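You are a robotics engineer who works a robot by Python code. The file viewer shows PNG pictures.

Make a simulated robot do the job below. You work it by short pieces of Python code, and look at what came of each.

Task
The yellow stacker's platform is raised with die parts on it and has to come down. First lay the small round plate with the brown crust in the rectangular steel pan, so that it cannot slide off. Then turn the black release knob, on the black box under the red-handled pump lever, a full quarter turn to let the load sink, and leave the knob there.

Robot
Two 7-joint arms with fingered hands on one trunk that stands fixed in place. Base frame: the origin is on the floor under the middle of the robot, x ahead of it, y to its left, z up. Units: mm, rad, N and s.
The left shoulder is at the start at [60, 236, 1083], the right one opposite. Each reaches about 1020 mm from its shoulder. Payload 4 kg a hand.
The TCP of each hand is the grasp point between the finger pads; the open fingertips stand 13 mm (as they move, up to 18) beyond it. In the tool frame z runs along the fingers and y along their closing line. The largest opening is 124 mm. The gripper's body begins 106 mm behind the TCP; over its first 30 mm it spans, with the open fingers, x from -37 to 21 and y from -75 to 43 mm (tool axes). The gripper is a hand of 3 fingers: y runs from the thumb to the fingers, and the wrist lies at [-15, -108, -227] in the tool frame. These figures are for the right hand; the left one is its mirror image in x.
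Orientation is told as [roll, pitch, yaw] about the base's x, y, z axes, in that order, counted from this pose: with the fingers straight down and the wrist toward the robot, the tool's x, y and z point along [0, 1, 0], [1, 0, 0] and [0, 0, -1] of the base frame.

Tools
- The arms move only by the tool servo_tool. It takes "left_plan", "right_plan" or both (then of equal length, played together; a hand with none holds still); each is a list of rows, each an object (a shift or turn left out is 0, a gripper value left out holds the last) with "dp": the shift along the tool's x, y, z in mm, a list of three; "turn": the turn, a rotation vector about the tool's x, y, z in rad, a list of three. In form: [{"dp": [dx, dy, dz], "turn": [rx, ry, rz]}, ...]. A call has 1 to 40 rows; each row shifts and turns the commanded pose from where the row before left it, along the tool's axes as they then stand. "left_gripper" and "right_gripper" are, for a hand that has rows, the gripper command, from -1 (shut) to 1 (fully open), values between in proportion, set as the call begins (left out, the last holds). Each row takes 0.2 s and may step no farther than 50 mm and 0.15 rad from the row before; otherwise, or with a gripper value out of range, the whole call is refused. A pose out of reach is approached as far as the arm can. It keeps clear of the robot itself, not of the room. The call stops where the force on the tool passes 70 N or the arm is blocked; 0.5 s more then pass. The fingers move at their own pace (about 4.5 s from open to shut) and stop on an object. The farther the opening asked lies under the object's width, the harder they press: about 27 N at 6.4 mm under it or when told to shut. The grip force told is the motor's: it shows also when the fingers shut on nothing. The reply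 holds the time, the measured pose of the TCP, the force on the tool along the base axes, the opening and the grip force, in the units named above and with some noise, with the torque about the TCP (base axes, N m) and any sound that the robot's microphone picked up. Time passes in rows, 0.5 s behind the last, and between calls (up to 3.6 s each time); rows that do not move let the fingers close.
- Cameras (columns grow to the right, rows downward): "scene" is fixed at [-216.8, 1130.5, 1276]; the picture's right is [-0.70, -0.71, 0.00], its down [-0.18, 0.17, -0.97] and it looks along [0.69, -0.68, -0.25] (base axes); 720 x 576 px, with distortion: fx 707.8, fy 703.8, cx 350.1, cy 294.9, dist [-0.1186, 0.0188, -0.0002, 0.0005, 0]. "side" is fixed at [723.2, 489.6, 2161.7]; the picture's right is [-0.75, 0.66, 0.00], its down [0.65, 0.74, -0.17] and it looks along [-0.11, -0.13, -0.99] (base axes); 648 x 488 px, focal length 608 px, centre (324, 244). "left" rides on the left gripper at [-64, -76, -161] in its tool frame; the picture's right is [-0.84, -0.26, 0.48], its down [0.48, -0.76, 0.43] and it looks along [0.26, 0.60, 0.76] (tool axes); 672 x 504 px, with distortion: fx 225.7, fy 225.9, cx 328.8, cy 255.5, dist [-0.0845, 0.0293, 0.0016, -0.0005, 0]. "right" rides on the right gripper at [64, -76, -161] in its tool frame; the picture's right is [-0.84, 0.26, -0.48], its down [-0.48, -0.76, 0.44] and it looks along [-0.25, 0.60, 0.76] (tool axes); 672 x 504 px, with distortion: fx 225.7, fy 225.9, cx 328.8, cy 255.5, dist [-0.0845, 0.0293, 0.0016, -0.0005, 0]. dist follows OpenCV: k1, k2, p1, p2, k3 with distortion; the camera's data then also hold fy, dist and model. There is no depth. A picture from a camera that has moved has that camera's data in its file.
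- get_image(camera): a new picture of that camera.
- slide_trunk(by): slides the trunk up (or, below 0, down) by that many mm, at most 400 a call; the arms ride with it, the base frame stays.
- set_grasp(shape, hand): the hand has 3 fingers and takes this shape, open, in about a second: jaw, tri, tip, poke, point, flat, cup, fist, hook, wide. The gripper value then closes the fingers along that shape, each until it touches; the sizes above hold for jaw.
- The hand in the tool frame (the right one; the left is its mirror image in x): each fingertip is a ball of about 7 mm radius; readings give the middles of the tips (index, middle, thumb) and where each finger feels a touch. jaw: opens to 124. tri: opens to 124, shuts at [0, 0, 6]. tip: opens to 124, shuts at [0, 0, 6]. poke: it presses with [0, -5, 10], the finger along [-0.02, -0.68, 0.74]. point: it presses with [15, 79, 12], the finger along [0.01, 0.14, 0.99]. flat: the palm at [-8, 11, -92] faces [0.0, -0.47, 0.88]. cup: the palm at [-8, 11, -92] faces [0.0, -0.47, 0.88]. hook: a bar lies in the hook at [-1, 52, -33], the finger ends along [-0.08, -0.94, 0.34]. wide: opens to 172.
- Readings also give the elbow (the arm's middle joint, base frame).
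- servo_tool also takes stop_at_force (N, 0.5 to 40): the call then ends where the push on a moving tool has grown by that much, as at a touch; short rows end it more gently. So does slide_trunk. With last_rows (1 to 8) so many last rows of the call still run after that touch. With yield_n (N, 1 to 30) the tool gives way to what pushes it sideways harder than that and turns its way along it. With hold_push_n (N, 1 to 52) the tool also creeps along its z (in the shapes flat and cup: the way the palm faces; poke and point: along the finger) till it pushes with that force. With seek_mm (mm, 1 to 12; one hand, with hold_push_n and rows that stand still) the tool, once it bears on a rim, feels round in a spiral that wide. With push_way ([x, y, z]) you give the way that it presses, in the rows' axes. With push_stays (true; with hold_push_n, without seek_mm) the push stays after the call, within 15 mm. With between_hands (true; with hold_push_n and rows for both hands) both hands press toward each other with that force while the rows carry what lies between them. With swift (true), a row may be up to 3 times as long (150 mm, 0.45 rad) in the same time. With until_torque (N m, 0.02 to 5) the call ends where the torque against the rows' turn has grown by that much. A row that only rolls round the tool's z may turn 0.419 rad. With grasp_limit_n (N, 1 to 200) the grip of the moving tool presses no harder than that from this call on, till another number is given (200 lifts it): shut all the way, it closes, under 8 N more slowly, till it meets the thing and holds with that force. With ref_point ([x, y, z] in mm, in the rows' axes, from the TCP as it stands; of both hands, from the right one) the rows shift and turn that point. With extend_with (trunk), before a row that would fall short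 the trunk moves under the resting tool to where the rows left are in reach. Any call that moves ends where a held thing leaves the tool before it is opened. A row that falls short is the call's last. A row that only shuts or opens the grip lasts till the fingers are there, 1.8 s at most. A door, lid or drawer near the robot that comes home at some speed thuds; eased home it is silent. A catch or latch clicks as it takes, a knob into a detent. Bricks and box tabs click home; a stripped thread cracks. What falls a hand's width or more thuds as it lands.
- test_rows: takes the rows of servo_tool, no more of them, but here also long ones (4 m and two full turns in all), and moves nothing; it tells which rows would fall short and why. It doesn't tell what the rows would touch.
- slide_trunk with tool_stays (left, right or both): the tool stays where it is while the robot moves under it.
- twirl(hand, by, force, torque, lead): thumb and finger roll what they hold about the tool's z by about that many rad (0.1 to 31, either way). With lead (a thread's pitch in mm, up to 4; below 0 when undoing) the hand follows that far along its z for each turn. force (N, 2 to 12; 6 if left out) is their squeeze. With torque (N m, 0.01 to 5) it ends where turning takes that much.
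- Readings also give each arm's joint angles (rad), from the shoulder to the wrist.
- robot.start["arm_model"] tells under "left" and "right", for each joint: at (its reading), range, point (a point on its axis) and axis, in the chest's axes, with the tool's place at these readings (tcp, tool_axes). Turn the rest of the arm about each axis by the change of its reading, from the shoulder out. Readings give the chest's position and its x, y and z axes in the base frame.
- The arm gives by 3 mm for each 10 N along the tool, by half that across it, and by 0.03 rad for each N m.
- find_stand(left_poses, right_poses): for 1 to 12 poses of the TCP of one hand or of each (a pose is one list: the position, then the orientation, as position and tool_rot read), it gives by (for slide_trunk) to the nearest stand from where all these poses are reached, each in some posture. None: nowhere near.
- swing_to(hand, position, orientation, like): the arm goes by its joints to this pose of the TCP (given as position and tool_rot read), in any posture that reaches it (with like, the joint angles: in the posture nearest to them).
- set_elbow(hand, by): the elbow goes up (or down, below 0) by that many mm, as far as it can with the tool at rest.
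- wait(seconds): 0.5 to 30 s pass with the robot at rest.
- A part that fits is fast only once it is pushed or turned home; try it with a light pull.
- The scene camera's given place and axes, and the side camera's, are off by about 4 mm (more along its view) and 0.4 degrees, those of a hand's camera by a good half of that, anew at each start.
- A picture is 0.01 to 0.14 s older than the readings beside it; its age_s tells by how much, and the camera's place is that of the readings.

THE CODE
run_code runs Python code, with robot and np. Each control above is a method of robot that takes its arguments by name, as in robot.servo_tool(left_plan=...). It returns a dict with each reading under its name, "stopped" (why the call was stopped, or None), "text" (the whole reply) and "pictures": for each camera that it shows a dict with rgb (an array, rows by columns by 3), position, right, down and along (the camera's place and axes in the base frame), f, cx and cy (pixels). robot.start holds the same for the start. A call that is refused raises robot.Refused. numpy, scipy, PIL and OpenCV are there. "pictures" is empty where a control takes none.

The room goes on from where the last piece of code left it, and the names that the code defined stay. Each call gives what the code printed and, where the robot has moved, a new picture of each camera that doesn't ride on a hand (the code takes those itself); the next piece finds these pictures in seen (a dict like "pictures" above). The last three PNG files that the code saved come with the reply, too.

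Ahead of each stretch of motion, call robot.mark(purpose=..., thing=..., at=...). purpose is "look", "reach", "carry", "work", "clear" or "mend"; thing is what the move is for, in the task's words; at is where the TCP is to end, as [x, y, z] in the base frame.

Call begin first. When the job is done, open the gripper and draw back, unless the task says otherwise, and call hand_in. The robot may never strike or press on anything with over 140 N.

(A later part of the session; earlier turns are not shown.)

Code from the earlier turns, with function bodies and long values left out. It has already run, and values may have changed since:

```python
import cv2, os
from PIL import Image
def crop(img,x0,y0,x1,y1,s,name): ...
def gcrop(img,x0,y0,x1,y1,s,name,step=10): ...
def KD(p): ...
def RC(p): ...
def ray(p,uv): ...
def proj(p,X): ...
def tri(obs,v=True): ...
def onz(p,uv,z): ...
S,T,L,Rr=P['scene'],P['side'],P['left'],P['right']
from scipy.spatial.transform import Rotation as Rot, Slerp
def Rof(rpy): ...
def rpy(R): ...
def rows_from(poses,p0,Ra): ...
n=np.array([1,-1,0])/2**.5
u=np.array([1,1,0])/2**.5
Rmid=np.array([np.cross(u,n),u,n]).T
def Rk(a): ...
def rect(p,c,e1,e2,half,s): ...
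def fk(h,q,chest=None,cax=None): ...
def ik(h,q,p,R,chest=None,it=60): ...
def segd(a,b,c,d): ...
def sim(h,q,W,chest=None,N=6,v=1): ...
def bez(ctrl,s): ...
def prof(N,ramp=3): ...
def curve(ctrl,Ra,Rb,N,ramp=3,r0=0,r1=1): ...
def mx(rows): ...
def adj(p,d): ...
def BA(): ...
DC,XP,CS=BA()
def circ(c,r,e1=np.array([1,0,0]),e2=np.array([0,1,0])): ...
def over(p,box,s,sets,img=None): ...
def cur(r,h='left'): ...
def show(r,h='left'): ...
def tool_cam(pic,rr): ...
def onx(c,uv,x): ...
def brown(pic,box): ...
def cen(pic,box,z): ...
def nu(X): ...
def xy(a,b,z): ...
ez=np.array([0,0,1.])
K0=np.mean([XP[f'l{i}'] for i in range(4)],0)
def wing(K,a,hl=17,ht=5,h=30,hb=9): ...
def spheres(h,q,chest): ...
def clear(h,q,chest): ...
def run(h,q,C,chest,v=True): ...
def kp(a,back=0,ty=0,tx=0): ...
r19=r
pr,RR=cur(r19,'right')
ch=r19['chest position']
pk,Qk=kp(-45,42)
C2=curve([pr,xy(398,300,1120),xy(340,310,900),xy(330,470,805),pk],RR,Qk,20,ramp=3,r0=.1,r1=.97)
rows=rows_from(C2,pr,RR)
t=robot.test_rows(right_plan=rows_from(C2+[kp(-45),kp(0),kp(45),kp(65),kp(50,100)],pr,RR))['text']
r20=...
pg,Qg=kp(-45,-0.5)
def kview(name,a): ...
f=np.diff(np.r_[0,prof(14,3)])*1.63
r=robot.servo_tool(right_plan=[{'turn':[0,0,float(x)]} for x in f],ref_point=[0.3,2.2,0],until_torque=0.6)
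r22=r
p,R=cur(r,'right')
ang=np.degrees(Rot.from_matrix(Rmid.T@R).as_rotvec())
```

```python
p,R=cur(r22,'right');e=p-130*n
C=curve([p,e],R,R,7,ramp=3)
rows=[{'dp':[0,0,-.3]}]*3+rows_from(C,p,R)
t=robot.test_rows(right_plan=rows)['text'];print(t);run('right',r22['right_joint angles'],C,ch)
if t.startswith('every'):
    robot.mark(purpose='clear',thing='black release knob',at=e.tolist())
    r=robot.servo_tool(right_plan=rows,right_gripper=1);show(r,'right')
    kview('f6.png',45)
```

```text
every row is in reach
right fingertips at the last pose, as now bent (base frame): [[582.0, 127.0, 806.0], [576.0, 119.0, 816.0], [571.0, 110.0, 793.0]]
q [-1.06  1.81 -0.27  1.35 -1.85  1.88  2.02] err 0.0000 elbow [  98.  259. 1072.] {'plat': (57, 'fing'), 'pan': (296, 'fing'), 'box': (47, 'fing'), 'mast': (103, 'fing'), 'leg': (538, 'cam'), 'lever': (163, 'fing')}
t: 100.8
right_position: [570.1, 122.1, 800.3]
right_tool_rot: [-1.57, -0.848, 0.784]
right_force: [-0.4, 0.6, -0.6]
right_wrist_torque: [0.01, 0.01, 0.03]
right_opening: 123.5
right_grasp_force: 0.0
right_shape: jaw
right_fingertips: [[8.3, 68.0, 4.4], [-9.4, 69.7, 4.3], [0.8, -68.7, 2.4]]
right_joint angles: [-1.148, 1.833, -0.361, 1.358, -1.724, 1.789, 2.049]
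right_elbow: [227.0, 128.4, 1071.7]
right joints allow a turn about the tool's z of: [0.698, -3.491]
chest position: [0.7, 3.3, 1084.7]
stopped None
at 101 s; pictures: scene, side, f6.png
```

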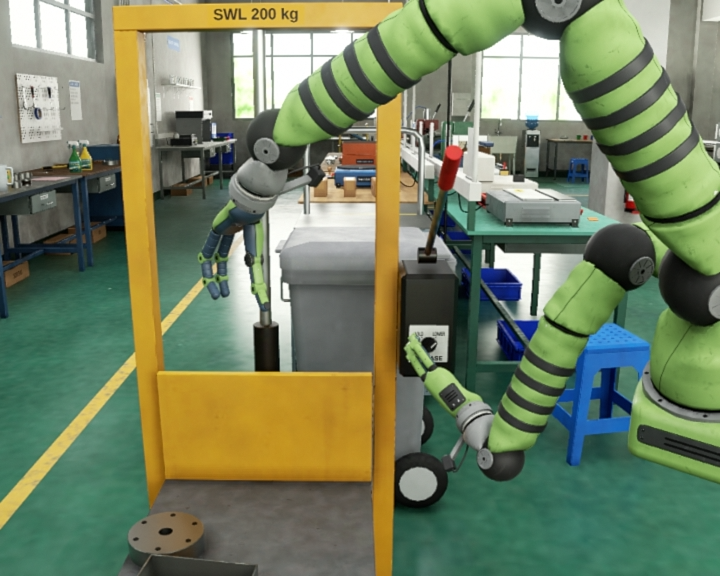

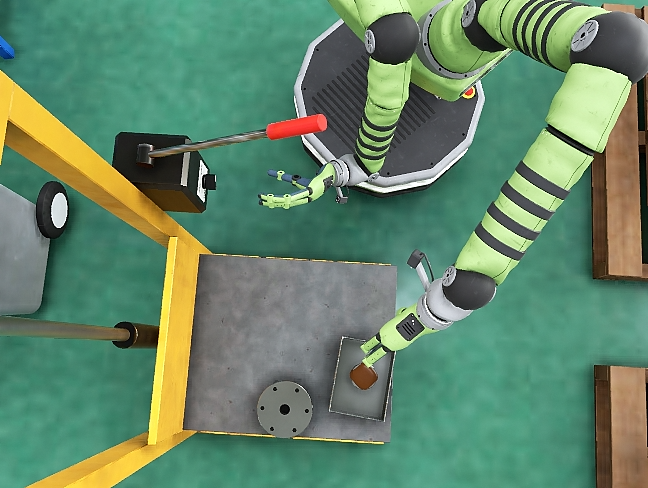

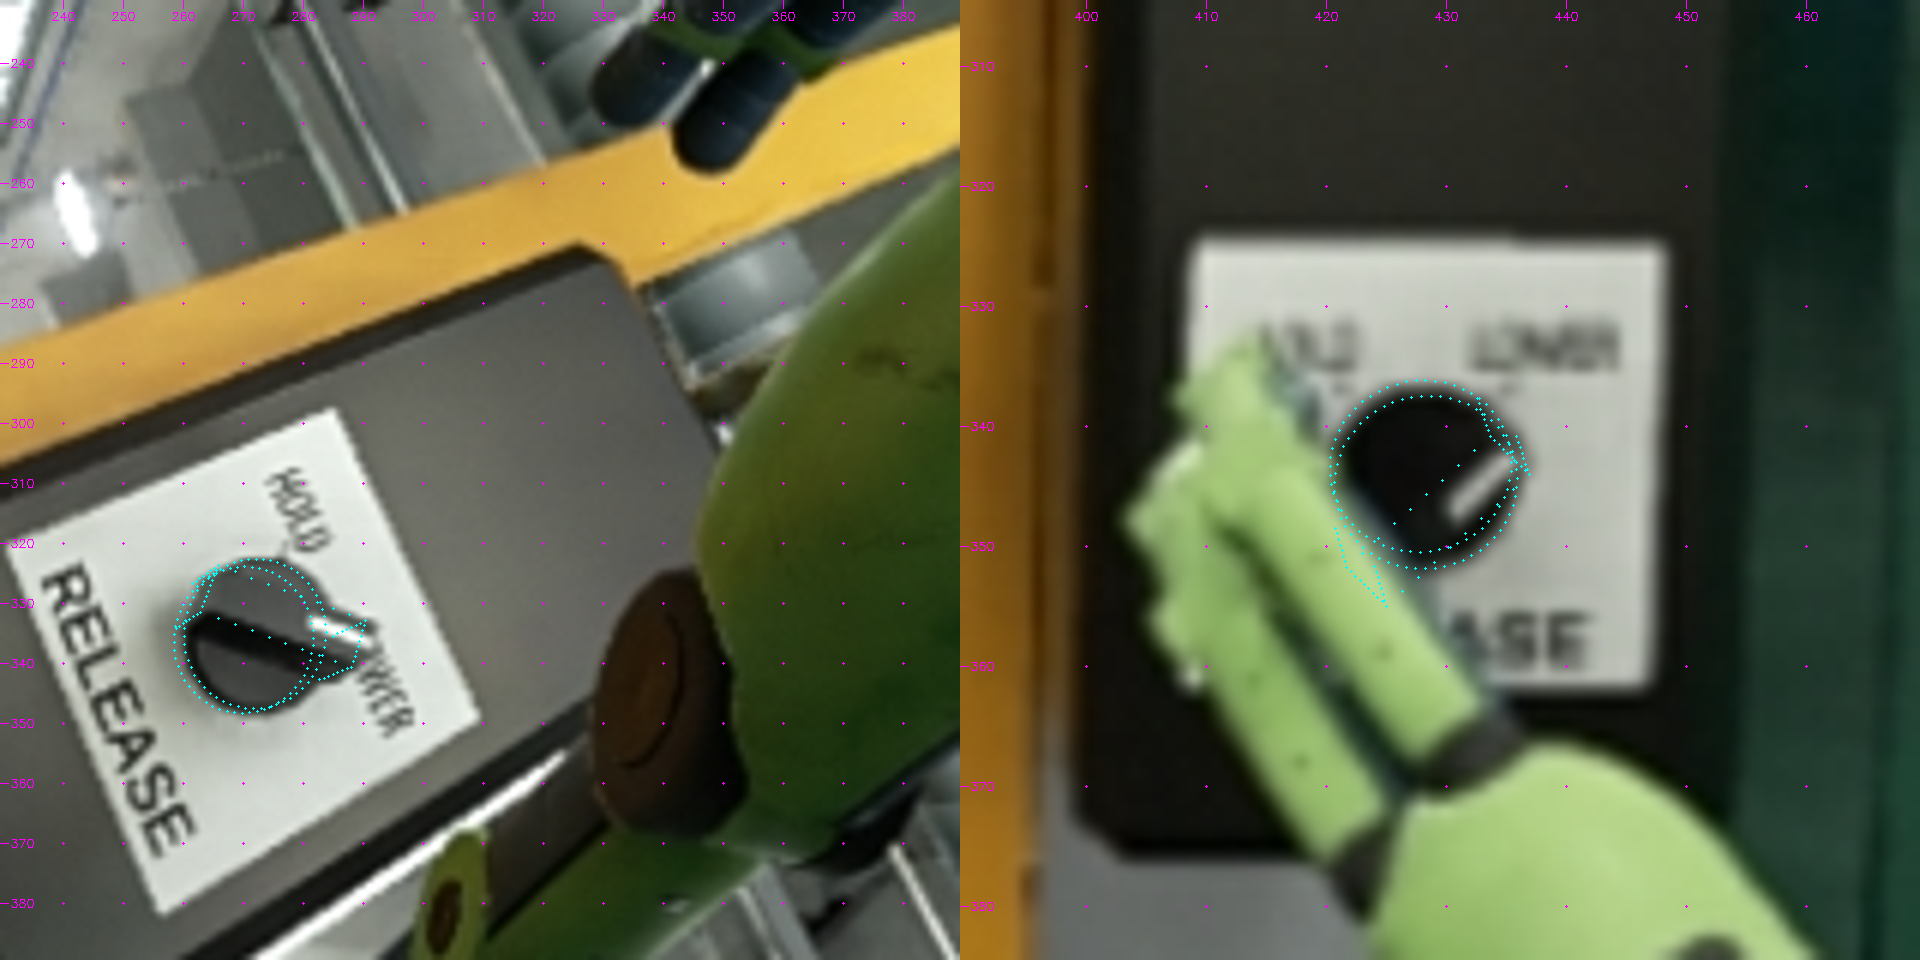

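```python
A=seen['scene']['rgb'].astype(float)
r=robot.wait(seconds=2);print([l for l in r['text'].split('\n') if 'heard' in l or 'mean' in l])
Sb=robot.get_image(camera='scene')['pictures']['scene'];Tb=robot.get_image(camera='side')['pictures']['side']
def top(im):
    c=im[330:460,200:230].astype(float).mean(1);return 330+np.argmax(c[:,0]-c[:,2]>100)
print('back plate top row',top(A),top(Sb['rgb']))
def mang(im):
    p=dict(CS['S']);p['rgb']=im;g=rect(p,K0-30.5*n,-u,-ez,20,8).astype(float).mean(2)
    return g
def axis(g,c):
    Y,X=np.mgrid[:320,:320];X=(X+.5)/8-20;Y=20-(Y+.5)/8
    lab_=cv2.connectedComponents(((g>90)&(np.hypot(X-c[0],Y-c[1])<7)).astype(np.uint8))[1];m=lab_==lab_[int((20-c[1])*8),int((c[0]+20)*8)]
    return np.degrees(np.arctan2(X[m].mean(),Y[m].mean()))
print('knob angle start/end',axis(mang(S['rgb']),(-7,7)),axis(mang(Sb['rgb']),(7,7)))
print('flange now',tri([(CS['S'],(165.5,531.5)),(CS['T'],(284.5,409.5))]),'was',np.mean([XP[k] for k in 'ABCDEF'],0))
Lf=robot.get_image(camera='left')['pictures']['left']
Image.fromarray(np.hstack([Lf['rgb'],gcrop(Tb['rgb'],170,218,430,470,2,None,50)])).save('f7.png')
```

```text
['left_mean force: [0.07, -0.03, -0.02]', 'right_mean force: [0.0, 0.05, 0.12]']
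back plate top row 372 372
knob angle start/end -44.011477307291614 46.633771469978235
[906.8 536.  472.6] [[-0.3, -0.0], [-0.1, -0.2]]
flange now [906.813 536.037 472.556] was [907.04  535.565 872.233]
at 103 s; pictures: scene, side, f7.png
```

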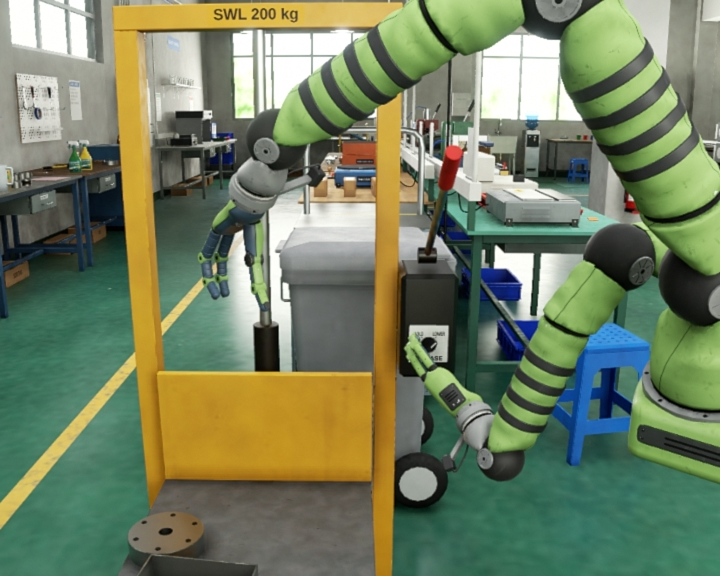

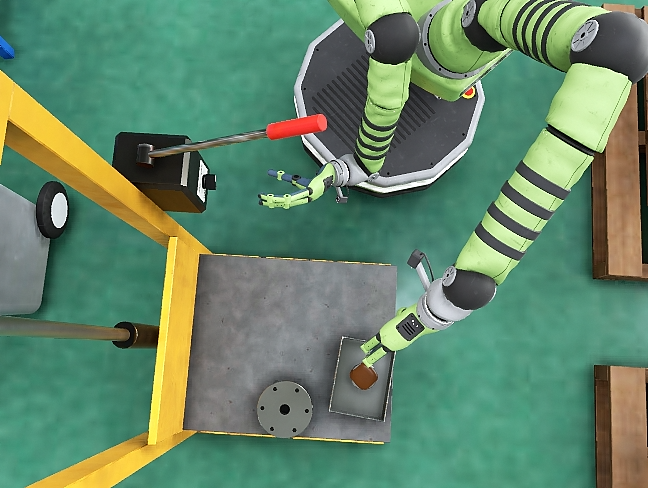

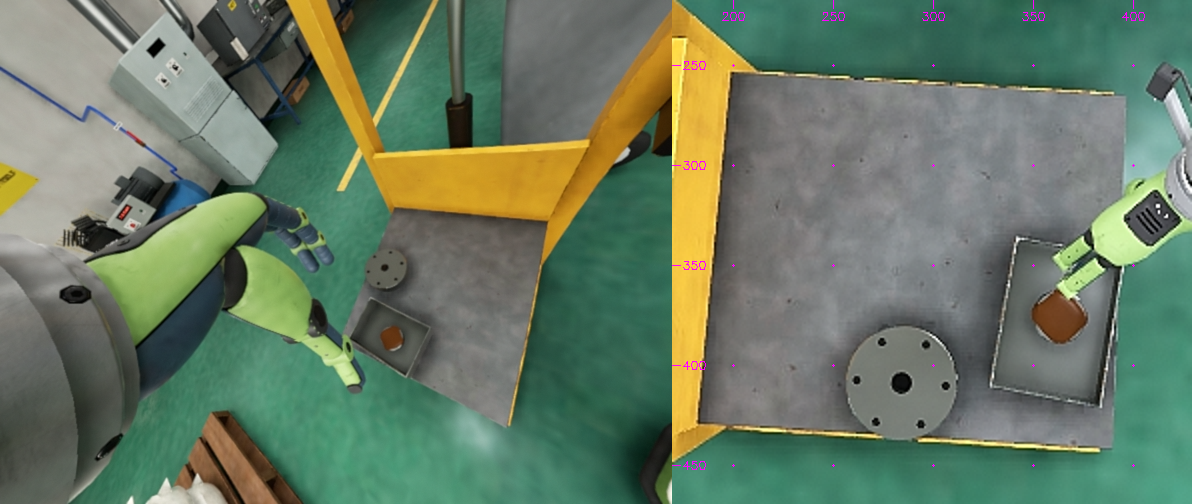

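Request:
hand_in()

```text
Handed in.
```

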